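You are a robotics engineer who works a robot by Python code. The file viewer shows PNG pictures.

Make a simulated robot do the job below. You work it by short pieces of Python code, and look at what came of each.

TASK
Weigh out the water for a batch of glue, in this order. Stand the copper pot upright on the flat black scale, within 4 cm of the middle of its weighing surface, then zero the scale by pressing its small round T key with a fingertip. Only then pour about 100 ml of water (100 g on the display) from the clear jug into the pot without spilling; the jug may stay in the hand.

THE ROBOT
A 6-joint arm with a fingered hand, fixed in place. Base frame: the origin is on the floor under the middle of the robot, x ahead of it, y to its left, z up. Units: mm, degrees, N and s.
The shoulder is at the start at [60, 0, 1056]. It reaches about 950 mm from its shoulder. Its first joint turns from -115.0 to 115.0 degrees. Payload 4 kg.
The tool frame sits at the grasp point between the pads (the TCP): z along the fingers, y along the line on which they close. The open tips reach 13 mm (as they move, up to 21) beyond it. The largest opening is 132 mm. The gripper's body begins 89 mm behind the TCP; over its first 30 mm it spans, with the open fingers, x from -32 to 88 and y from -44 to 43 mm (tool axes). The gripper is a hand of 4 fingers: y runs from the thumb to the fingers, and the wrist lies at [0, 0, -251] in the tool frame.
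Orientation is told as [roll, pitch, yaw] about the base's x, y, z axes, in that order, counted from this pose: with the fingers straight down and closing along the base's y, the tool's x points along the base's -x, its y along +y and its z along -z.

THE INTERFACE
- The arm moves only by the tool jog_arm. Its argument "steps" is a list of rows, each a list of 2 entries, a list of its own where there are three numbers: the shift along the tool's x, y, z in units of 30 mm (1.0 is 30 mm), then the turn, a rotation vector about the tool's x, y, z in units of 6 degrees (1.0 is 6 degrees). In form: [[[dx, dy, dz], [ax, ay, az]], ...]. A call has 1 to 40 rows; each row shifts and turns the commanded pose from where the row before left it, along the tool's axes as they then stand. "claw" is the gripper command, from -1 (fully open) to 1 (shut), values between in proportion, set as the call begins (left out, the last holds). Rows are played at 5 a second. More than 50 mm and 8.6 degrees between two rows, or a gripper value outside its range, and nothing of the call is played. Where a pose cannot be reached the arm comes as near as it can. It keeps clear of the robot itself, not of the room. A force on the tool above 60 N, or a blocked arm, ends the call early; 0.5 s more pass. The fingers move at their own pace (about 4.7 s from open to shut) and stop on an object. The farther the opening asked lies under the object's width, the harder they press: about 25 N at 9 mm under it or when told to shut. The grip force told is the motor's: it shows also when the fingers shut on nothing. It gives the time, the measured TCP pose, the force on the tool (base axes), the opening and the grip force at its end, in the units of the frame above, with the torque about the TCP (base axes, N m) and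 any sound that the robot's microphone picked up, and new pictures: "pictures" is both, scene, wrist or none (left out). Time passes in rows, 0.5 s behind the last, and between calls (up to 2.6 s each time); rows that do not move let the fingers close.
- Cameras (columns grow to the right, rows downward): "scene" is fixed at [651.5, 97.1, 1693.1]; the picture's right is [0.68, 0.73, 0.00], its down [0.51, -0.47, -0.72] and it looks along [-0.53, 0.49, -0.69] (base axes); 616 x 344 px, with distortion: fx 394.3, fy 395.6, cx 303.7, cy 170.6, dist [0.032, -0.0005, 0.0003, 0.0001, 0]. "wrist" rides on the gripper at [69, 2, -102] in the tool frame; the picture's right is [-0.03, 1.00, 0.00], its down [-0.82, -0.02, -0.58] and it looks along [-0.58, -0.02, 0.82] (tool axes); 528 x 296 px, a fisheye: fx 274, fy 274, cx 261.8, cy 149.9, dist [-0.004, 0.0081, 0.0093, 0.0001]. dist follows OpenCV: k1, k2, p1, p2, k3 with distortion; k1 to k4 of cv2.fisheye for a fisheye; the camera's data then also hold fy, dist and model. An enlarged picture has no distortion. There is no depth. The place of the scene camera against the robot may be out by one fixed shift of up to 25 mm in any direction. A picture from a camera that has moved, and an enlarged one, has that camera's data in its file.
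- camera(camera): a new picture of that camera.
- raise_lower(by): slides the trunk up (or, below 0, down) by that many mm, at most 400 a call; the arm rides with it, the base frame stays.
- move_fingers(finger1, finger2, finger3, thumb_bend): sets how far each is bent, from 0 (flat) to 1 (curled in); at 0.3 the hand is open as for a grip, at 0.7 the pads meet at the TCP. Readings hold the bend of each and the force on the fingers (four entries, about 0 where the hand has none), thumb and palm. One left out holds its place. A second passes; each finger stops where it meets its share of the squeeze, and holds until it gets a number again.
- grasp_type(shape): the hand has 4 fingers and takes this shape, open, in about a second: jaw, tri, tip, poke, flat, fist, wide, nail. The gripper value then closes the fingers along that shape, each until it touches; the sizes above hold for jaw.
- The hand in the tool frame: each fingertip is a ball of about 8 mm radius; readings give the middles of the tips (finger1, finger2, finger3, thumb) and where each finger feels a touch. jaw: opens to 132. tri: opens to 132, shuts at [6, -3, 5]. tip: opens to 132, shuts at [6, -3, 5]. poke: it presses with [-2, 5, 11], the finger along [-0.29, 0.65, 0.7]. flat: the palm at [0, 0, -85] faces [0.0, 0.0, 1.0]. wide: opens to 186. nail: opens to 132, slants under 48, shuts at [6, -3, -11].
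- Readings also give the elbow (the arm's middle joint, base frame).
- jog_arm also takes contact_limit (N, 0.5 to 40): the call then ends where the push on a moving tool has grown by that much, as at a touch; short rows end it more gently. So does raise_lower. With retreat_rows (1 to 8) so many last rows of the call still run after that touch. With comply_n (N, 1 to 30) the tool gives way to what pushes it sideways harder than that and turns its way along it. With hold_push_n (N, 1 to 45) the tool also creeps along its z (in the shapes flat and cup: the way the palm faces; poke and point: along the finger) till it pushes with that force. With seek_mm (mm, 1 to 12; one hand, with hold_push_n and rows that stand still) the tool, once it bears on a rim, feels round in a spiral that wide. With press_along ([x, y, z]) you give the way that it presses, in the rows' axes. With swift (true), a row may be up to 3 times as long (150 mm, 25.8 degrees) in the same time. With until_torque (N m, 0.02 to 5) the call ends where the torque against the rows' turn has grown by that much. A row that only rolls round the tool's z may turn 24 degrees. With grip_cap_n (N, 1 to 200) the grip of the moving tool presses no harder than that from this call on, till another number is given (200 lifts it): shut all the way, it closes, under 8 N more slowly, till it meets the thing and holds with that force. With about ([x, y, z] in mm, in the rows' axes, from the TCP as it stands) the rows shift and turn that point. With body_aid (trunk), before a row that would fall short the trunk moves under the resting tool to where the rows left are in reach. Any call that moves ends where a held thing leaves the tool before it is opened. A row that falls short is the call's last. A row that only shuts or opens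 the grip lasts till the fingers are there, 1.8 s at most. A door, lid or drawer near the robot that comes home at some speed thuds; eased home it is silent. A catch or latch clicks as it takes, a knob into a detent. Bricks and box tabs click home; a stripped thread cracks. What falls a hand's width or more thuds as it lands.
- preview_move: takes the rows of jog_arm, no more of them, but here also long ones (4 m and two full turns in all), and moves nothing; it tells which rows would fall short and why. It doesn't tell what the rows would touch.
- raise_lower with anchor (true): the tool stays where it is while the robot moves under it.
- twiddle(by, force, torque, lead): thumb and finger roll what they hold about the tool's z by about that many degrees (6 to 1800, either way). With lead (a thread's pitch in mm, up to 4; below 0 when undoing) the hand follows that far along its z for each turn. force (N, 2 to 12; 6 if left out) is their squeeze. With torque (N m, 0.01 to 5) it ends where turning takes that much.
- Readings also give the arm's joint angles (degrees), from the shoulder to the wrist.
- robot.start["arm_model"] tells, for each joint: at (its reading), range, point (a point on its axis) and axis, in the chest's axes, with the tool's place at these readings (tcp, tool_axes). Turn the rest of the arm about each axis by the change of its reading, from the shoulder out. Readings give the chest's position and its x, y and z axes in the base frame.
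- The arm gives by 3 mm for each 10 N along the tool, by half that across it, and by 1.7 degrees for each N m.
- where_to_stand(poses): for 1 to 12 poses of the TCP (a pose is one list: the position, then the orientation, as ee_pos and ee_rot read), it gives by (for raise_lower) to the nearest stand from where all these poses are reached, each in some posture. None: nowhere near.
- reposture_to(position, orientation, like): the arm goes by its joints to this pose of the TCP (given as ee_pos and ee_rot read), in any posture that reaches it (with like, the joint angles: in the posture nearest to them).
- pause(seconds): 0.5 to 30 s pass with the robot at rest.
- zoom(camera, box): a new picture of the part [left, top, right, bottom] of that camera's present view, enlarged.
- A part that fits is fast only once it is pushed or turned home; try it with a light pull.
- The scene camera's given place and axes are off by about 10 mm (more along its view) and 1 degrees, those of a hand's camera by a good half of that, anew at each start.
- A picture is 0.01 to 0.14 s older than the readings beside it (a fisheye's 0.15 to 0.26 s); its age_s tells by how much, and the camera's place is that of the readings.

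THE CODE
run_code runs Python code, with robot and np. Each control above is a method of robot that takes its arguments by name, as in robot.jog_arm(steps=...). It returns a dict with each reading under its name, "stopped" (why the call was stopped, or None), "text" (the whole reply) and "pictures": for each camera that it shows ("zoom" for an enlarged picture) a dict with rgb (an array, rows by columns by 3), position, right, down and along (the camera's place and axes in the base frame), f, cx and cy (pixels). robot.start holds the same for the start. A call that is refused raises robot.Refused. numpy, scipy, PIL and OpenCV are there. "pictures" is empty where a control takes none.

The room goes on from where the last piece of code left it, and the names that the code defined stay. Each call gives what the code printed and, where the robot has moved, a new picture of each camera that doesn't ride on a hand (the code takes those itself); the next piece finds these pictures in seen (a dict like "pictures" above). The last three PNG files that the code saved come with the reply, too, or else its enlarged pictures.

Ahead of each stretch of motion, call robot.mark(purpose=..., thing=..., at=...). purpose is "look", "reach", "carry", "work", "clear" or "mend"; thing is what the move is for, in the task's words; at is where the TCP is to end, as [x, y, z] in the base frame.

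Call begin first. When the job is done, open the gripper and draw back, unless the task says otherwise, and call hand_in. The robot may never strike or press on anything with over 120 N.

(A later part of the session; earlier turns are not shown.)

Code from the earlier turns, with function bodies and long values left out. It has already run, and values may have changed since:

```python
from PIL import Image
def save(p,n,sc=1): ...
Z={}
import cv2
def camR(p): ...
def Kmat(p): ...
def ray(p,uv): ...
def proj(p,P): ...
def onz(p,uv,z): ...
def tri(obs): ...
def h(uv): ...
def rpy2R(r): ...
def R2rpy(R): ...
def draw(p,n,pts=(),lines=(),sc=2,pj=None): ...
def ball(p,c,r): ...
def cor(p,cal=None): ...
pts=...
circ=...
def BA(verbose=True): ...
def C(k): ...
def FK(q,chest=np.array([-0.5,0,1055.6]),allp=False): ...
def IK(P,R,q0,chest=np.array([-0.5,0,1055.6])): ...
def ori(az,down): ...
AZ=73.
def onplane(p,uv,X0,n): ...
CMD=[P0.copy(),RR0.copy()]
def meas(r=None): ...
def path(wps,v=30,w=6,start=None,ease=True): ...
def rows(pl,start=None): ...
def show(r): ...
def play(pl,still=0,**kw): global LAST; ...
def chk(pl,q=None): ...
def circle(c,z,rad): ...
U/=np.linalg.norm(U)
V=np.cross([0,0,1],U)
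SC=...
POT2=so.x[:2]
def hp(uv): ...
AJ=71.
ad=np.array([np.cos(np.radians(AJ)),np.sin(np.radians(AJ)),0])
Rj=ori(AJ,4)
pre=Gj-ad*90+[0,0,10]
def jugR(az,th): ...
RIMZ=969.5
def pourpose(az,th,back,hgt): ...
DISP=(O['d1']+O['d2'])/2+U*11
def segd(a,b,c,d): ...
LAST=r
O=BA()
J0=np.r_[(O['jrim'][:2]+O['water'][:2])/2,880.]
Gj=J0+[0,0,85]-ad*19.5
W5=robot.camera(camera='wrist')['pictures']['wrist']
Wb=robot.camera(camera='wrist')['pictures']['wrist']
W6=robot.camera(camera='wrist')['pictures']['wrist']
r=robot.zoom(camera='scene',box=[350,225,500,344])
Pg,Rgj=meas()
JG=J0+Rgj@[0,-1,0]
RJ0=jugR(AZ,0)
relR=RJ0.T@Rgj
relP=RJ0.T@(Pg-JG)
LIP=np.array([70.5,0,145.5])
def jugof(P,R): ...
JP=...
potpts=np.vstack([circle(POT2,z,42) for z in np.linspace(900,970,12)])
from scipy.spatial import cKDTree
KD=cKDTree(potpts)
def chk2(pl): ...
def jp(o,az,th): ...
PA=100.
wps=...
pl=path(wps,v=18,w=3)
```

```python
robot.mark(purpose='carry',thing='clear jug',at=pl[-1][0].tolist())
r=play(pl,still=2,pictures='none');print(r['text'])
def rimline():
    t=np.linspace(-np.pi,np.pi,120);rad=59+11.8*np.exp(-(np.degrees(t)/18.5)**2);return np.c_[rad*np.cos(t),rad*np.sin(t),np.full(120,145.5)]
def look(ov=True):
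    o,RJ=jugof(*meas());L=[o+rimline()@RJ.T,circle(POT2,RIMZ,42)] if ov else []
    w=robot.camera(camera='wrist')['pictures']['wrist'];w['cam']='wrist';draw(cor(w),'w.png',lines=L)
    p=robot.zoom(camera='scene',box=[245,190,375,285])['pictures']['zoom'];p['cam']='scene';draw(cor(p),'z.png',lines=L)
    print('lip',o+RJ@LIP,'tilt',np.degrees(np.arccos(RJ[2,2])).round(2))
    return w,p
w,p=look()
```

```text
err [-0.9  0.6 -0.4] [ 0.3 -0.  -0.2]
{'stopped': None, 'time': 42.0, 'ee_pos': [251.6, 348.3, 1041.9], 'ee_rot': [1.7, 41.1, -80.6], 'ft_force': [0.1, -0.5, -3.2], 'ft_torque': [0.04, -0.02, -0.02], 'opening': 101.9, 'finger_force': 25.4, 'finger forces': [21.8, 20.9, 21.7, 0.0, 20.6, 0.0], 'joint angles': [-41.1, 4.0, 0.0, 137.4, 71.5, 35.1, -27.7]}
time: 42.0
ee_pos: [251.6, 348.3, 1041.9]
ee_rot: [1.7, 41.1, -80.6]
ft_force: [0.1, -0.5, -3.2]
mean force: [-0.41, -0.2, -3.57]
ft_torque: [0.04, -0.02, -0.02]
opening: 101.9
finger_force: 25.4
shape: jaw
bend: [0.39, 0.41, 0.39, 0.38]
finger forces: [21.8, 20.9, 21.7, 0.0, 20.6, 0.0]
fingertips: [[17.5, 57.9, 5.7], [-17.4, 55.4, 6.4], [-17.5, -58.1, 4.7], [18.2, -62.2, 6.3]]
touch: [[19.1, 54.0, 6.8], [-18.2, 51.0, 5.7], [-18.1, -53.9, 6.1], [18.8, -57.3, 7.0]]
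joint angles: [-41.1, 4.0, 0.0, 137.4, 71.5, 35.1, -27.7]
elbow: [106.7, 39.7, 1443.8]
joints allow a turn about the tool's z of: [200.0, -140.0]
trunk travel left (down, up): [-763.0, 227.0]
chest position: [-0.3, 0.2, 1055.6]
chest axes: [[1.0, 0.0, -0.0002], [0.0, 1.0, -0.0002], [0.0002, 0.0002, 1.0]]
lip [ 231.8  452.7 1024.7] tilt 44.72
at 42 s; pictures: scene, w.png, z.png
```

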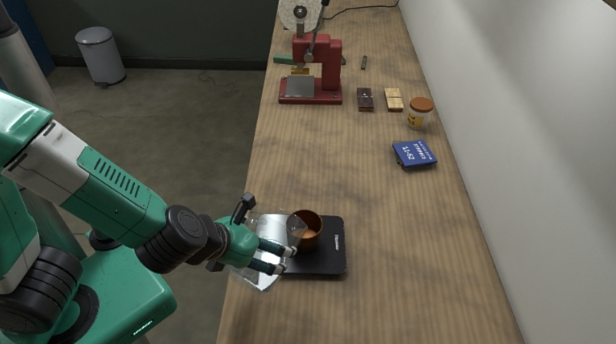

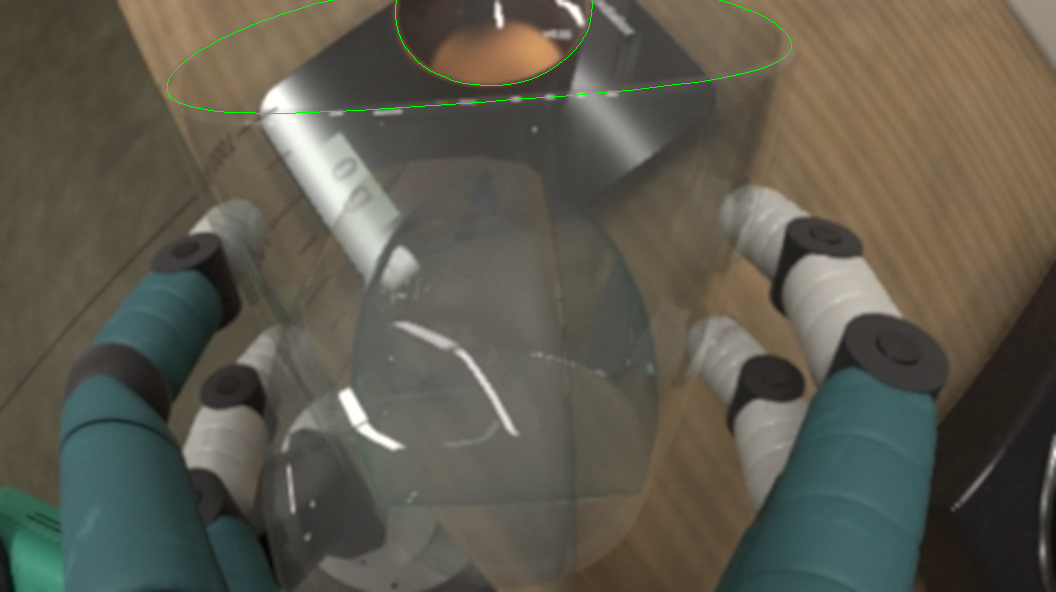

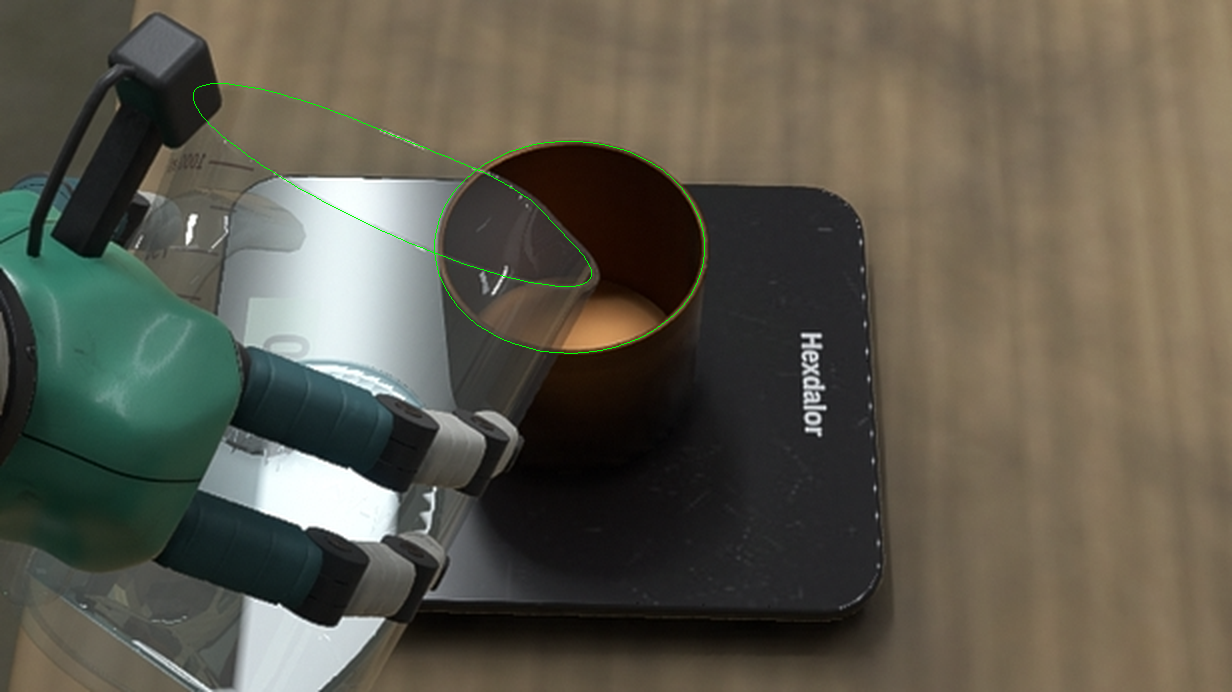

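```python
def pp(th): return pourpose(PA,th,np.interp(th,[45,60,66],[30,16,15]),np.interp(th,[45,60,66,75],[55,27,20,17]))
pl=[pp(t) for t in (46,48,50.5,53,55.5,57.5,59.3,60.8,62,63,64,64.8,65.5,66)]
chk2(pl[-1:]+[pp(70),pp(76)])
robot.mark(purpose='work',thing='water from the clear jug into the copper pot',at=pp(72)[0].tolist())
r=play(pl,still=4,pictures='none');print(r.get('mean force'))
def disp(n='d.png'):
    w=robot.camera(camera='wrist')['pictures']['wrist'];w['cam']='wrist';u,v=proj(cor(w),DISP)[0]
    p=robot.zoom(camera='wrist',box=[int(u-42),max(0,int(v-42)),int(u+42),int(v+42)])['pictures']['zoom'];p['cam']='wrist'
    src=proj(cor(p),[DISP+V*45+U*22,DISP-V*45+U*22,DISP-V*45-U*22,DISP+V*45-U*22]).astype(np.float32)
    im=cv2.warpPerspective(np.asarray(p['rgb']).astype(np.uint8),cv2.getPerspectiveTransform(src,np.float32([[0,0],[450,0],[450,220],[0,220]])),(450,220))
    if n: Image.fromarray(im).save(n)
    return im
w,p=look(False);disp();
```

```text
[ 247.6  375.7 1044.1] [-56.2   7.9   0.  120.2  20.1  37.7  32.4] 0.0 tilt 66.0 low 949 pot 20 wrist [ 254.2  290.6 1280.2]
[ 246.9  379.7 1049.1] [-58.4   9.1   0.  116.3  13.4  42.2  40. ] 0.0 tilt 70.0 low 958 pot 21 wrist [ 250.6  311.  1290.5]
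[ 245.7  386.5 1056.4] [-61.6  11.6   0.  110.1   6.   49.6  48.6] 0.0 tilt 76.0 low 971 pot 23 wrist [ 245.   343.  1303.6]
err [-0.7  0.5 -0.4] [-0. -0. -0.]
{'stopped': None, 'time': 45.7, 'ee_pos': [246.9, 376.2, 1043.7], 'ee_rot': [1.8, 19.8, -80.4], 'ft_force': [-0.1, -0.1, -3.4], 'ft_torque': [0.08, 0.0, 0.01], 'opening': 101.9, 'finger_force': 25.0, 'finger forces': [21.7, 20.8, 21.6, 0.0, 20.4, 0.0], 'joint angles': [-56.5, 8.0, 0.0, 120.4, 20.2, 37.3, 32.6]}
[0.17, 0.1, -3.58]
lip [229.2 467.2 989.1] tilt 66.02
at 47 s; pictures: scene, w.png, z.png, d.png
```

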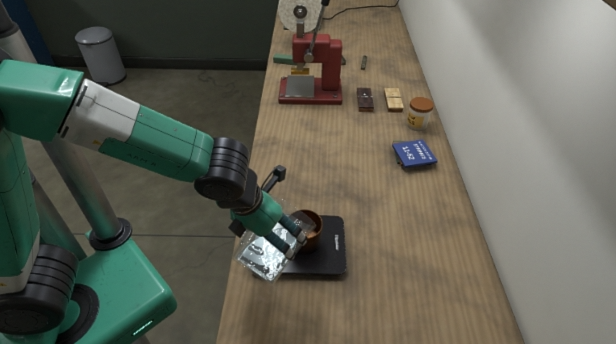

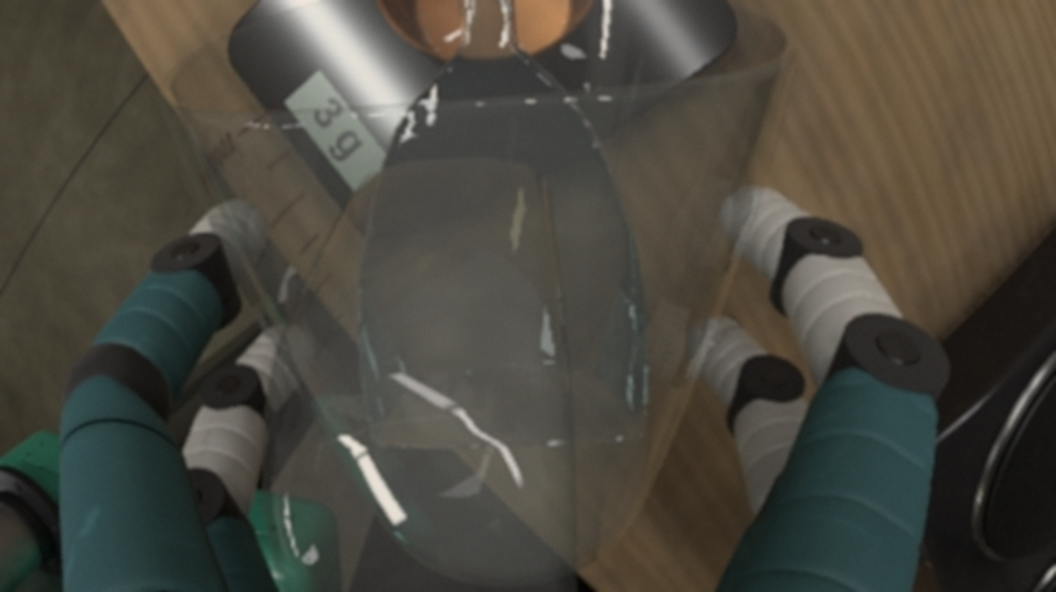

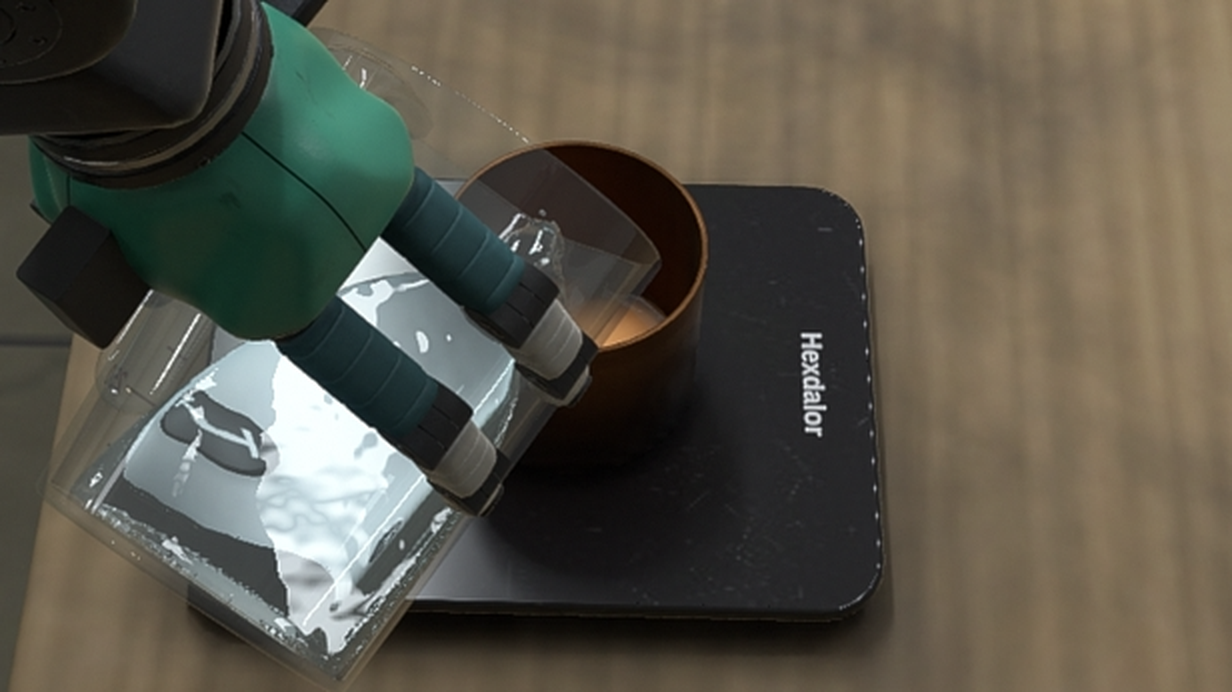

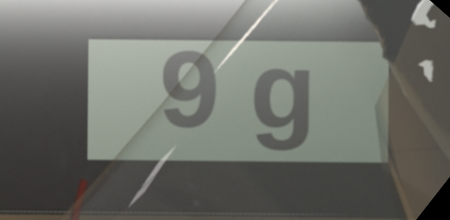

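```python
def strip(ims,n='d.png'): Image.fromarray(np.hstack(ims)).save(n)
a=disp(None)
r=play([pp(t) for t in (66.5,67,67.5,68)],pictures='none')
b=disp(None);c=disp(None);strip([a,b,c])
```

```text
err [ 0.2  0.  -1.5] [-0.1 -0.1 -0.1]
{'stopped': None, 'time': 50.6, 'ee_pos': [247.4, 377.7, 1045.2], 'ee_rot': [1.9, 17.7, -80.4], 'ft_force': [0.1, -0.1, -3.7], 'ft_torque': [0.02, -0.01, -0.01], 'opening': 101.3, 'finger_force': 24.9, 'finger forces': [22.0, 20.6, 22.0, 0.0, 20.3, 0.1], 'joint angles': [-57.6, 8.5, 0.0, 118.6, 16.5, 39.4, 36.7]}
at 51 s; pictures: scene, d.png
```

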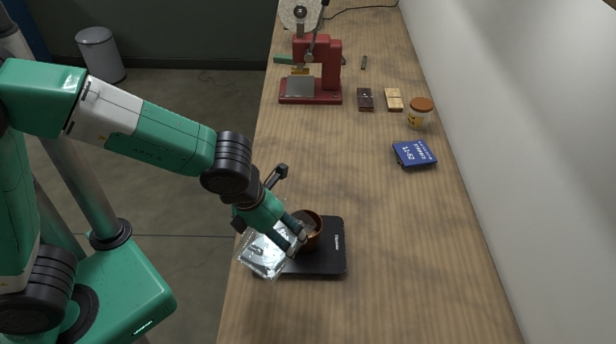

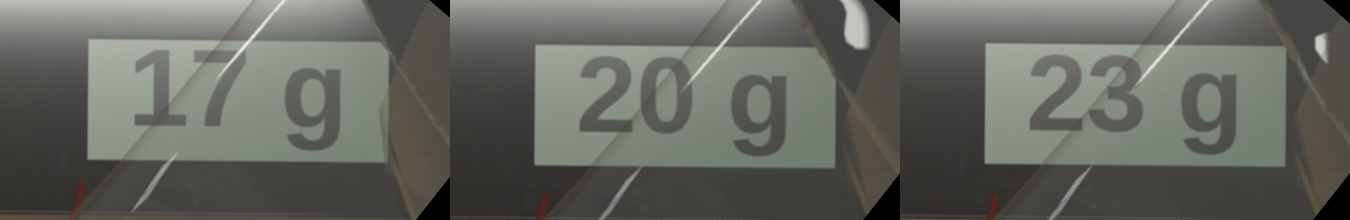

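```python
a=disp(None)
r=play([pp(t) for t in (68.5,69,69.5,70)],still=4,pictures='none')
b=disp(None);c=disp(None);strip([a,b,c]);print(r.get('mean force'))
```

```text
err [-2.   1.2 -1.1] [ 0.1 -0.1 -0.1]
{'stopped': None, 'time': 55.6, 'ee_pos': [244.9, 380.9, 1048.0], 'ee_rot': [1.9, 15.9, -80.4], 'ft_force': [-0.5, -0.3, -3.6], 'ft_torque': [0.02, 0.0, 0.0], 'opening': 101.3, 'finger_force': 25.0, 'finger forces': [22.0, 20.7, 22.1, 0.0, 20.4, 0.0], 'joint angles': [-58.8, 9.2, 0.0, 116.7, 13.4, 41.5, 40.4]}
[-0.02, -0.01, -2.79]
at 56 s; pictures: scene, d.png
```

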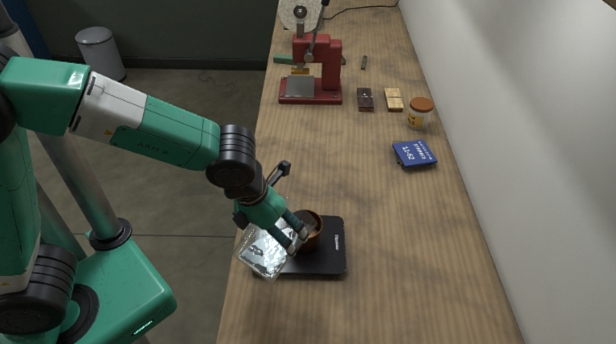

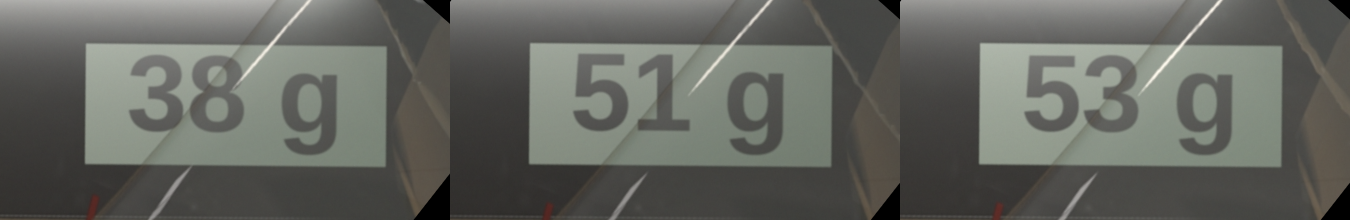

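```python
a=disp(None)
r=play([pp(t) for t in (70.5,71,71.5,72)],still=8,pictures='none')
b=disp(None);c=disp(None);strip([a,b,c]);print(r.get('mean force'))
```

```text
err [-1.6  1.7 -1.1] [ 0.  -0.2 -0.2]
{'stopped': None, 'time': 61.4, 'ee_pos': [244.9, 383.6, 1050.4], 'ee_rot': [2.0, 13.8, -80.5], 'ft_force': [0.0, 0.8, -2.3], 'ft_torque': [0.04, 0.02, 0.02], 'opening': 101.6, 'finger_force': 25.1, 'finger forces': [22.9, 21.2, 23.5, 0.0, 20.4, 0.0], 'joint angles': [-60.0, 9.9, 0.0, 114.6, 10.4, 44.0, 43.8]}
[0.04, -0.18, -2.74]
at 62 s; pictures: scene, d.png
```

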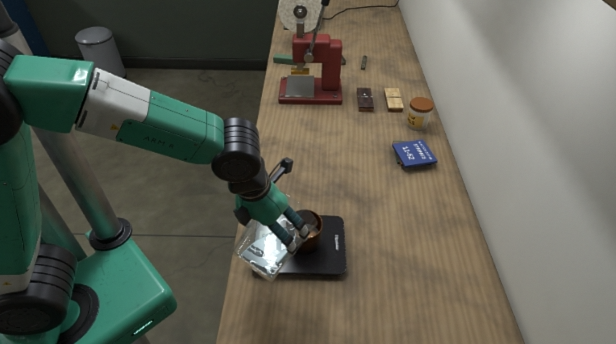

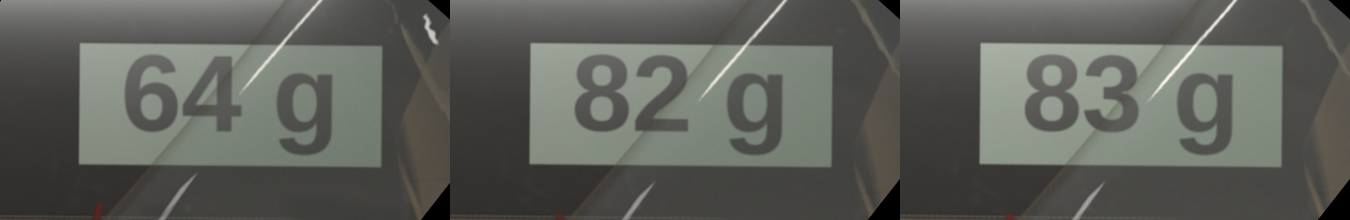

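```python
a=disp(None)
r=play([pp(t) for t in (72.4,72.8)],still=2,pictures='none')
b=disp(None);c=disp(None);strip([a,b,c])
```

```text
err [-1.3  1.4 -0.3] [ 0.2 -0.2 -0.1]
{'stopped': None, 'time': 65.6, 'ee_pos': [245.0, 384.1, 1052.2], 'ee_rot': [2.0, 13.2, -80.4], 'ft_force': [0.4, 0.6, -2.3], 'ft_torque': [0.03, -0.03, -0.01], 'opening': 101.6, 'finger_force': 25.3, 'finger forces': [22.8, 21.3, 23.5, 0.0, 20.5, 0.0], 'joint angles': [-60.3, 10.2, 0.0, 113.9, 9.6, 44.8, 44.8]}
at 66 s; pictures: scene, d.png
```

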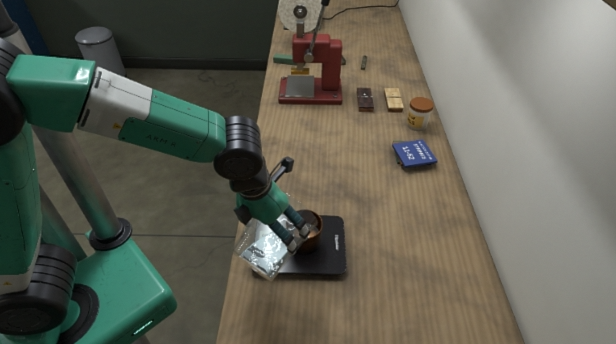

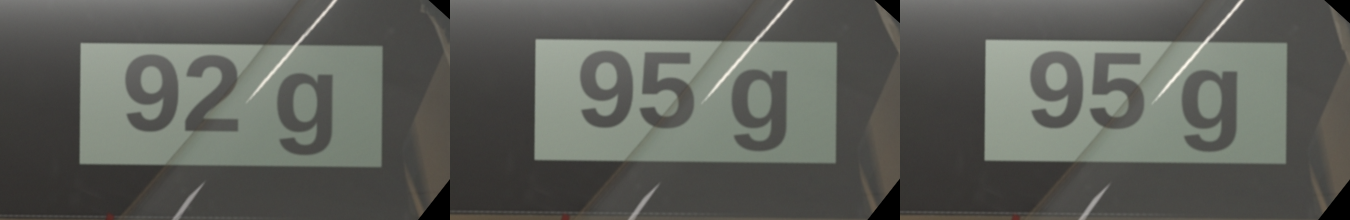

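```python
a=disp(None)
robot.mark(purpose='work',thing='clear jug',at=pp(55)[0].tolist())
r=play([pp(t) for t in (71.8,70,67.5,64.5,61.5,58.5,56.2,55)],still=3,pictures='none')
w,p=look(False);b=disp(None);strip([a,b]);print(r.get('mean force'))
```

```text
err [-0.9  0.7 -0.5] [-0. -0.  0.]
{'stopped': None, 'time': 71.2, 'ee_pos': [249.2, 362.3, 1041.3], 'ee_rot': [1.7, 30.8, -80.4], 'ft_force': [0.0, 0.2, -2.9], 'ft_torque': [0.03, -0.03, -0.01], 'opening': 101.5, 'finger_force': 25.5, 'finger forces': [22.5, 21.7, 23.6, 0.1, 20.6, 0.0], 'joint angles': [-49.0, 5.0, 0.0, 129.9, 46.4, 31.6, 2.5]}
lip [ 229.9  461.9 1005.3] tilt 55.02
[0.51, -0.54, -2.59]
at 71 s; pictures: scene, w.png, z.png, d.png
```

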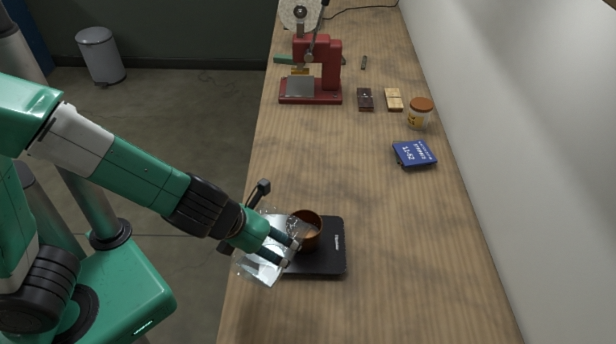

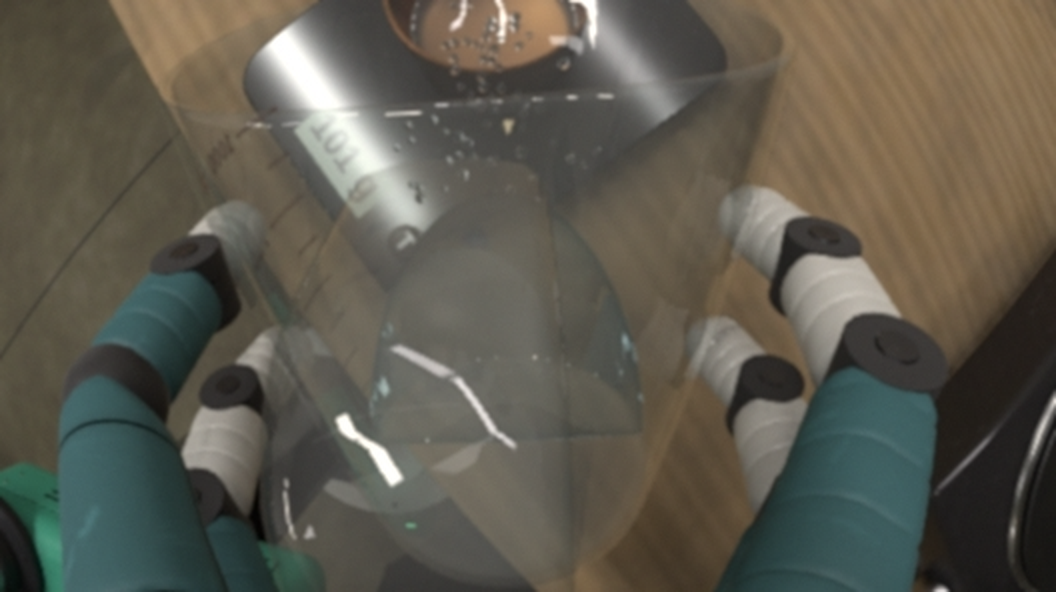

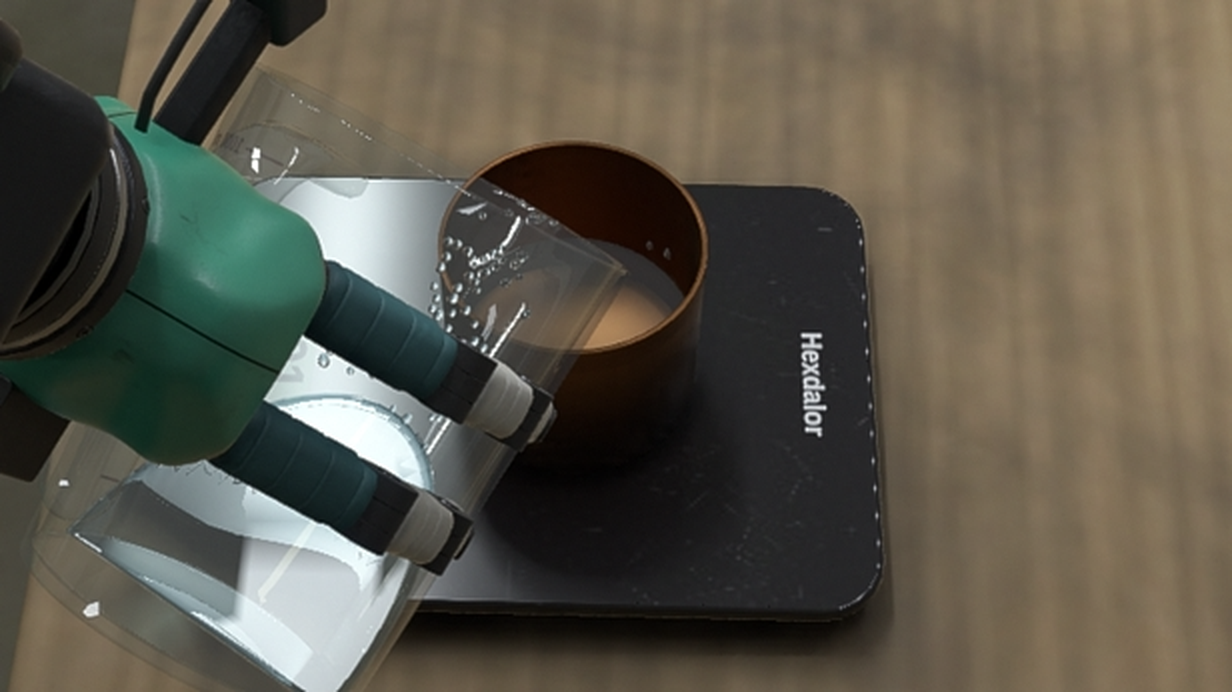

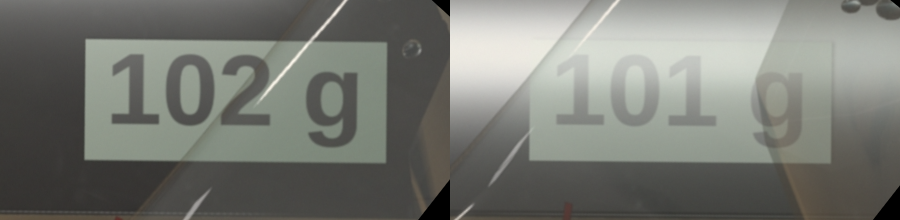

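```python
wps=[pourpose(PA,45,30,55),(np.array([340,425,1040.]),jugR(92,22)@relR),jp(JG+[-55,-40,65],AZ+5,4),jp(JG+[-3,-3,24],AZ,0),jp(JG+[0,0,8],AZ,0)]
pl=path(wps,v=20,w=3.5);print(len(pl))
assert min(KD.query(jugof(P,R)[0]+JP@jugof(P,R)[1].T)[0].min() for P,R in pl)>20
robot.mark(purpose='carry',thing='clear jug',at=Pg.tolist())
r=play(pl,pictures='none')
assert not r['stopped']
r=play(path([jp(JG+[0,0,-5],AZ,0)],v=1.7,ease=False),contact_limit=3,pictures='none');print(r['text'],Pg)
r=robot.zoom(camera='scene',box=[350,225,500,344]);save(r['pictures']['zoom'],'z.png',2)
```

```text
25
err [-0.1  1.1  0.2] [ 0.1 -0.2 -0.3]
{'stopped': None, 'time': 76.6, 'ee_pos': [507.3, 567.8, 971.7], 'ee_rot': [-0.8, 86.0, -110.0], 'ft_force': [0.6, -0.3, -1.6], 'ft_torque': [-0.01, -0.03, 0.03], 'opening': 101.5, 'finger_force': 24.8, 'finger forces': [22.7, 22.0, 23.8, 0.1, 20.6, 0.0], 'joint angles': [-42.1, 54.9, 0.0, 101.9, 148.2, 65.8, -77.9]}
err [0. 0. 0.] [0. 0. 0.]
{'stopped': "stopped in row 8: the force on the tool changed by as much as was asked; the commanded pose now lies on the row's line, as far along as the tool got", 'time': 78.6, 'ee_pos': [506.5, 568.6, 962.9], 'ee_rot': [-2.1, 86.0, -111.1], 'ft_force': [-0.4, 0.4, 1.0], 'ft_torque': [0.05, 0.07, 0.01], 'opening': 101.5, 'finger_force': 25.1, 'finger forces': [22.8, 21.9, 23.9, 0.0, 20.4, 0.0], 'joint angles': [-42.1, 55.9, 0.0, 101.6, 148.3, 66.5, -78.2]}
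time: 78.6
ee_pos: [506.5, 568.6, 962.9]
ee_rot: [-2.1, 86.0, -111.1]
ft_force: [-0.4, 0.4, 1.0]
ft_torque: [0.05, 0.07, 0.01]
opening: 101.5
finger_force: 25.1
shape: jaw
bend: [0.4, 0.41, 0.39, 0.38]
finger forces: [22.8, 21.9, 23.9, 0.0, 20.4, 0.0]
fingertips: [[17.5, 57.9, 5.7], [-18.4, 54.5, 6.3], [-17.8, -59.5, 5.4], [19.0, -61.5, 6.2]]
touch: [[19.1, 54.3, 7.2], [-18.0, 51.1, 5.5], [-17.5, -53.3, 5.7], [18.8, -58.0, 7.7]]
joint angles: [-42.1, 55.9, 0.0, 101.6, 148.3, 66.5, -78.2]
elbow: [316.7, 231.7, 1242.7]
joints allow a turn about the tool's z of: [250.0, -90.0]
trunk travel left (down, up): [-763.0, 227.0]
chest position: [-0.5, 0.0, 1055.6]
chest axes: [[1.0, 0.0, 0.0], [0.0, 1.0, 0.0], [0.0, 0.0, 1.0]]
stopped in row 8: the force on the tool changed by as much as was asked; the commanded pose now lies on the row's line, as far along as the tool got [507.4 566.7 963.5]
at 79 s; pictures: scene, z.png
```

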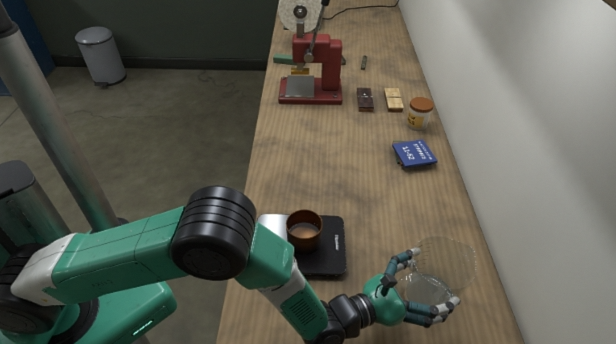

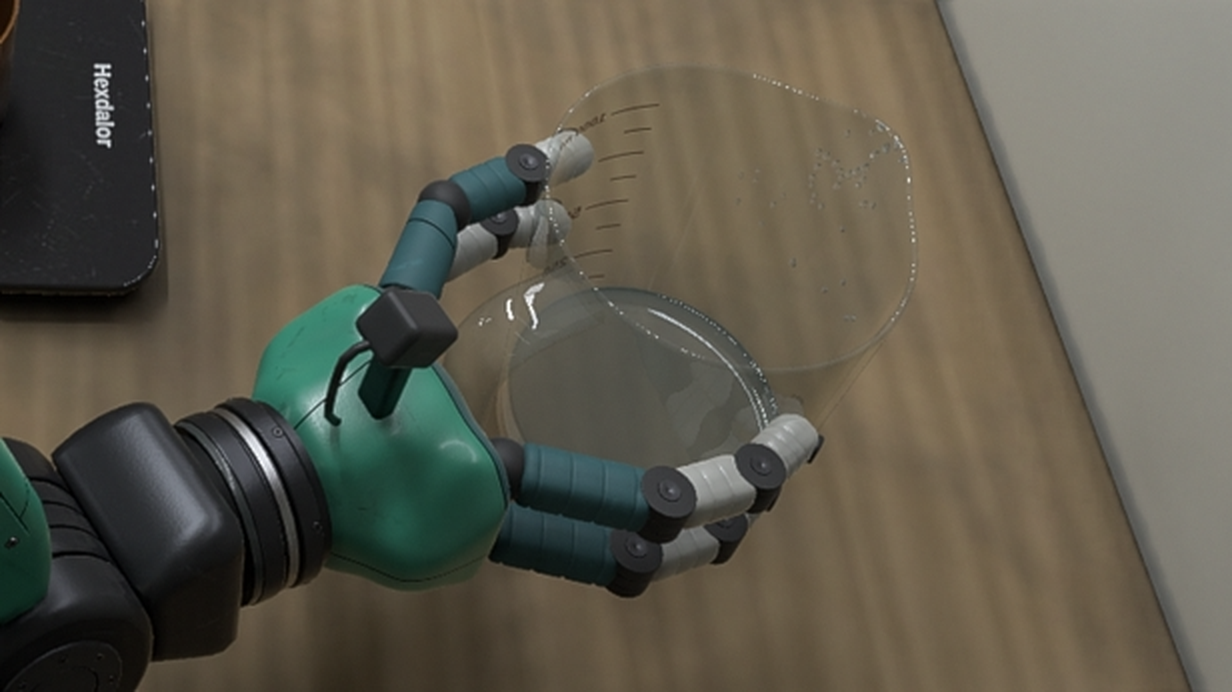

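```python
Pn=CMD[0].copy();end=pre-ad*30+[0,0,70]
robot.mark(purpose='clear',thing='clear jug',at=end.tolist())
r=play([],still=2,claw=-1,pictures='none')
assert r['opening']>122
r=play(path([(Pn-ad*25+[0,0,3],ori(AJ,6)),(pre+[0,0,15],ori(AJ,13)),(end,ori(AJ,20))],v=20,w=4),pictures='none')
p=robot.zoom(camera='scene',box=[238,195,362,290])['pictures']['zoom'];p['cam']='scene';draw(cor(p),'z.png',lines=[circle(POT2,RIMZ,42)])
print('pot off middle',np.linalg.norm(POT2-SC[:2]))
S1=robot.camera(camera='scene')['pictures']['scene'];save(S1,'s1.png',2)
save(robot.camera(camera='wrist')['pictures']['wrist'],'w.png',2)
```

```text
err [ 0.  -0.2  0. ] [-0.  -0.1  0. ]
{'stopped': None, 'time': 79.9, 'ee_pos': [506.5, 568.4, 962.9], 'ee_rot': [-1.2, 86.0, -110.2], 'ft_force': [-0.7, -0.1, -1.0], 'ft_torque': [-0.02, 0.05, 0.04], 'opening': 131.7, 'finger_force': 0.1, 'finger forces': [0.0, 0.0, 0.0, 0.0, 0.0, 0.1], 'joint angles': [-42.1, 55.9, 0.0, 101.6, 148.3, 66.5, -78.3]}
err [ 0.4 -0.8  1. ] [ 0.1 -0.  -0. ]
{'stopped': None, 'time': 82.5, 'ee_pos': [464.9, 449.8, 1046.0], 'ee_rot': [-0.1, 70.1, -109.1], 'ft_force': [0.1, 0.1, -0.5], 'ft_torque': [-0.01, -0.03, 0.0], 'opening': 131.8, 'finger_force': 0.1, 'finger forces': [0.1, 0.0, 0.0, 0.0, 0.0, 0.0], 'joint angles': [-34.6, 29.5, 0.0, 122.5, 132.4, 49.0, -68.3]}
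pot off middle 9.46688938404311
at 83 s; pictures: scene, z.png, s1.png, w.png
```

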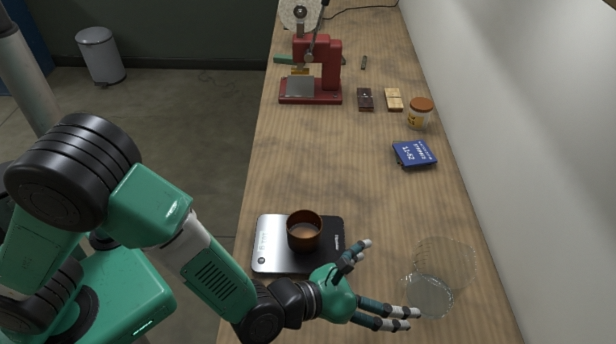

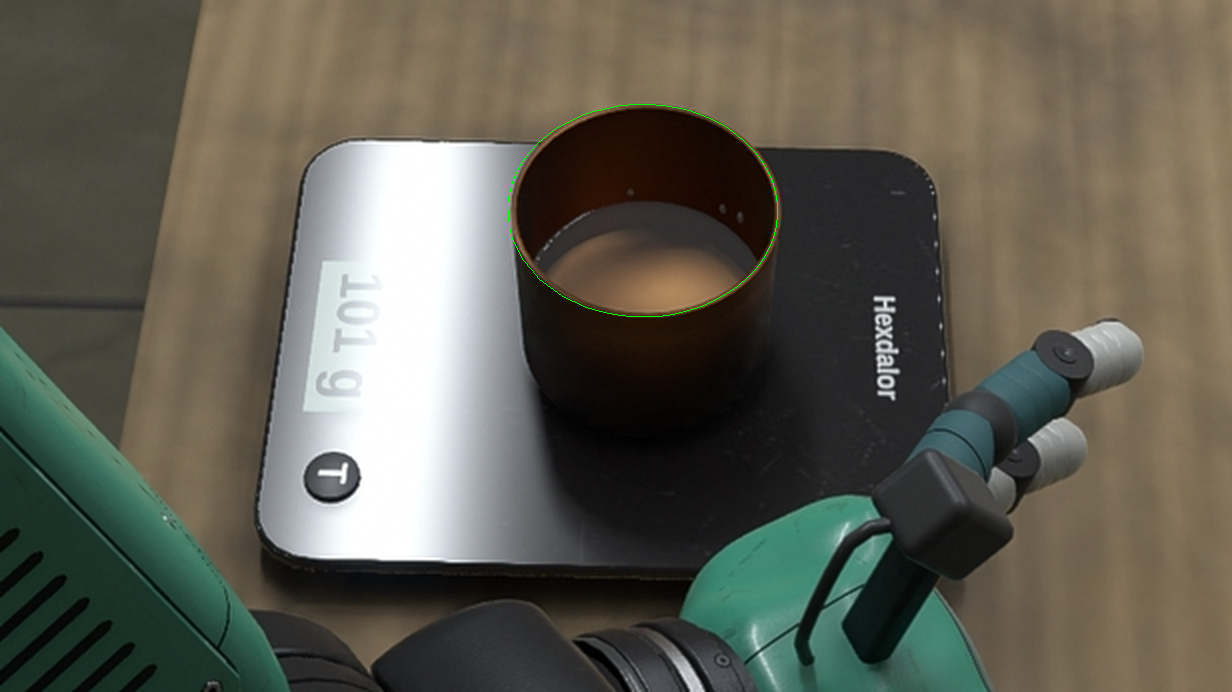

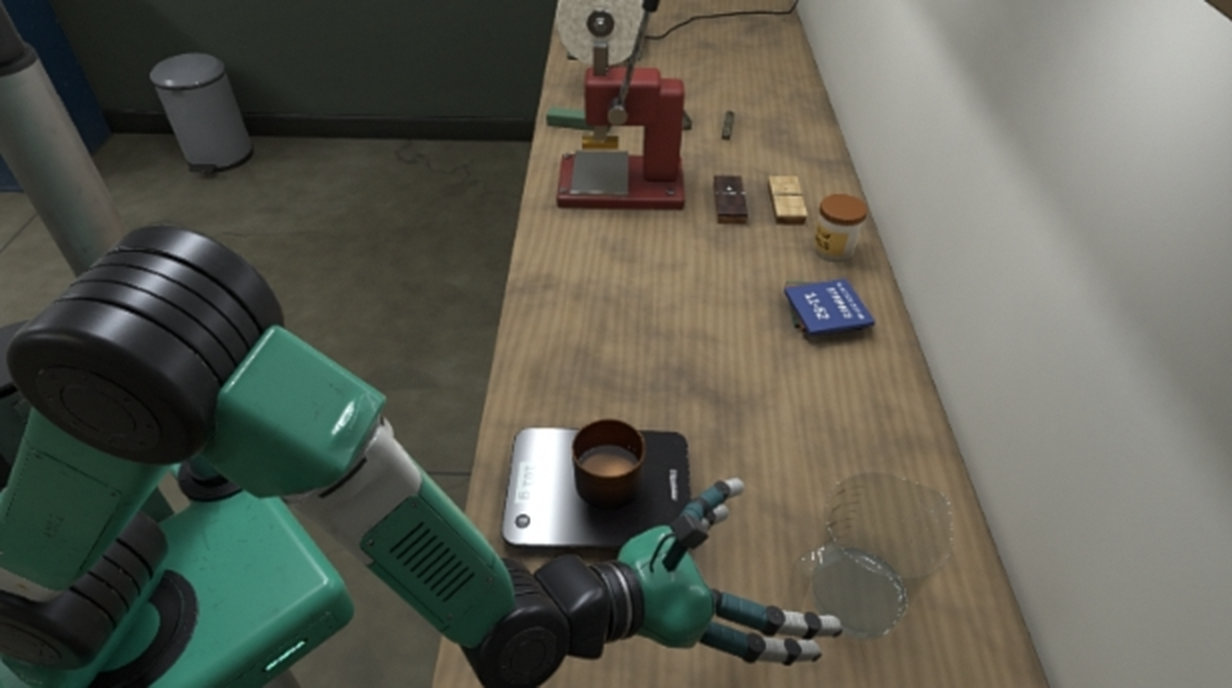

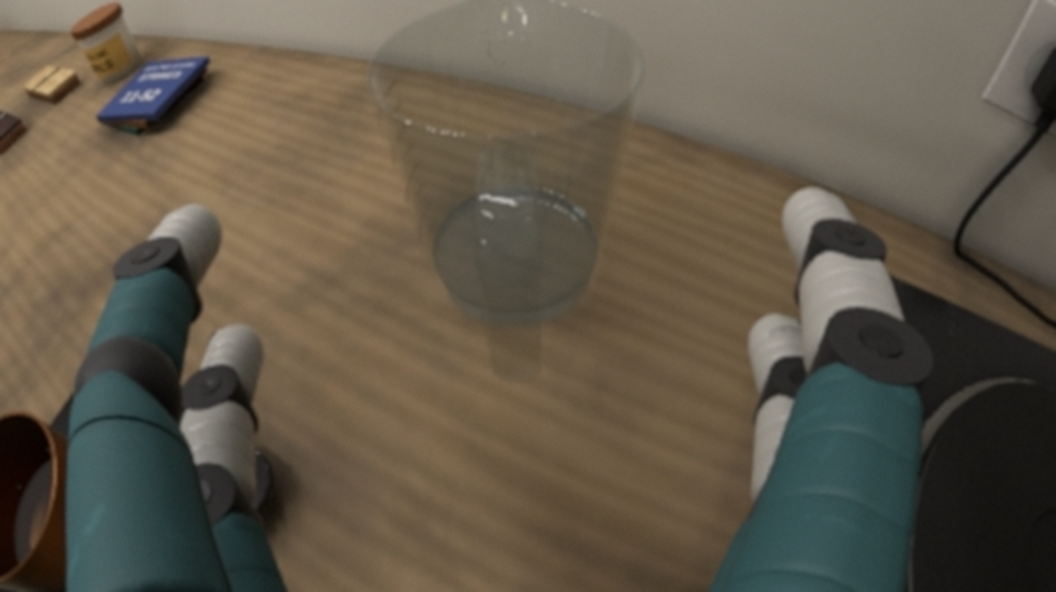

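Request:
hand_in()

```text
Handed in.
```

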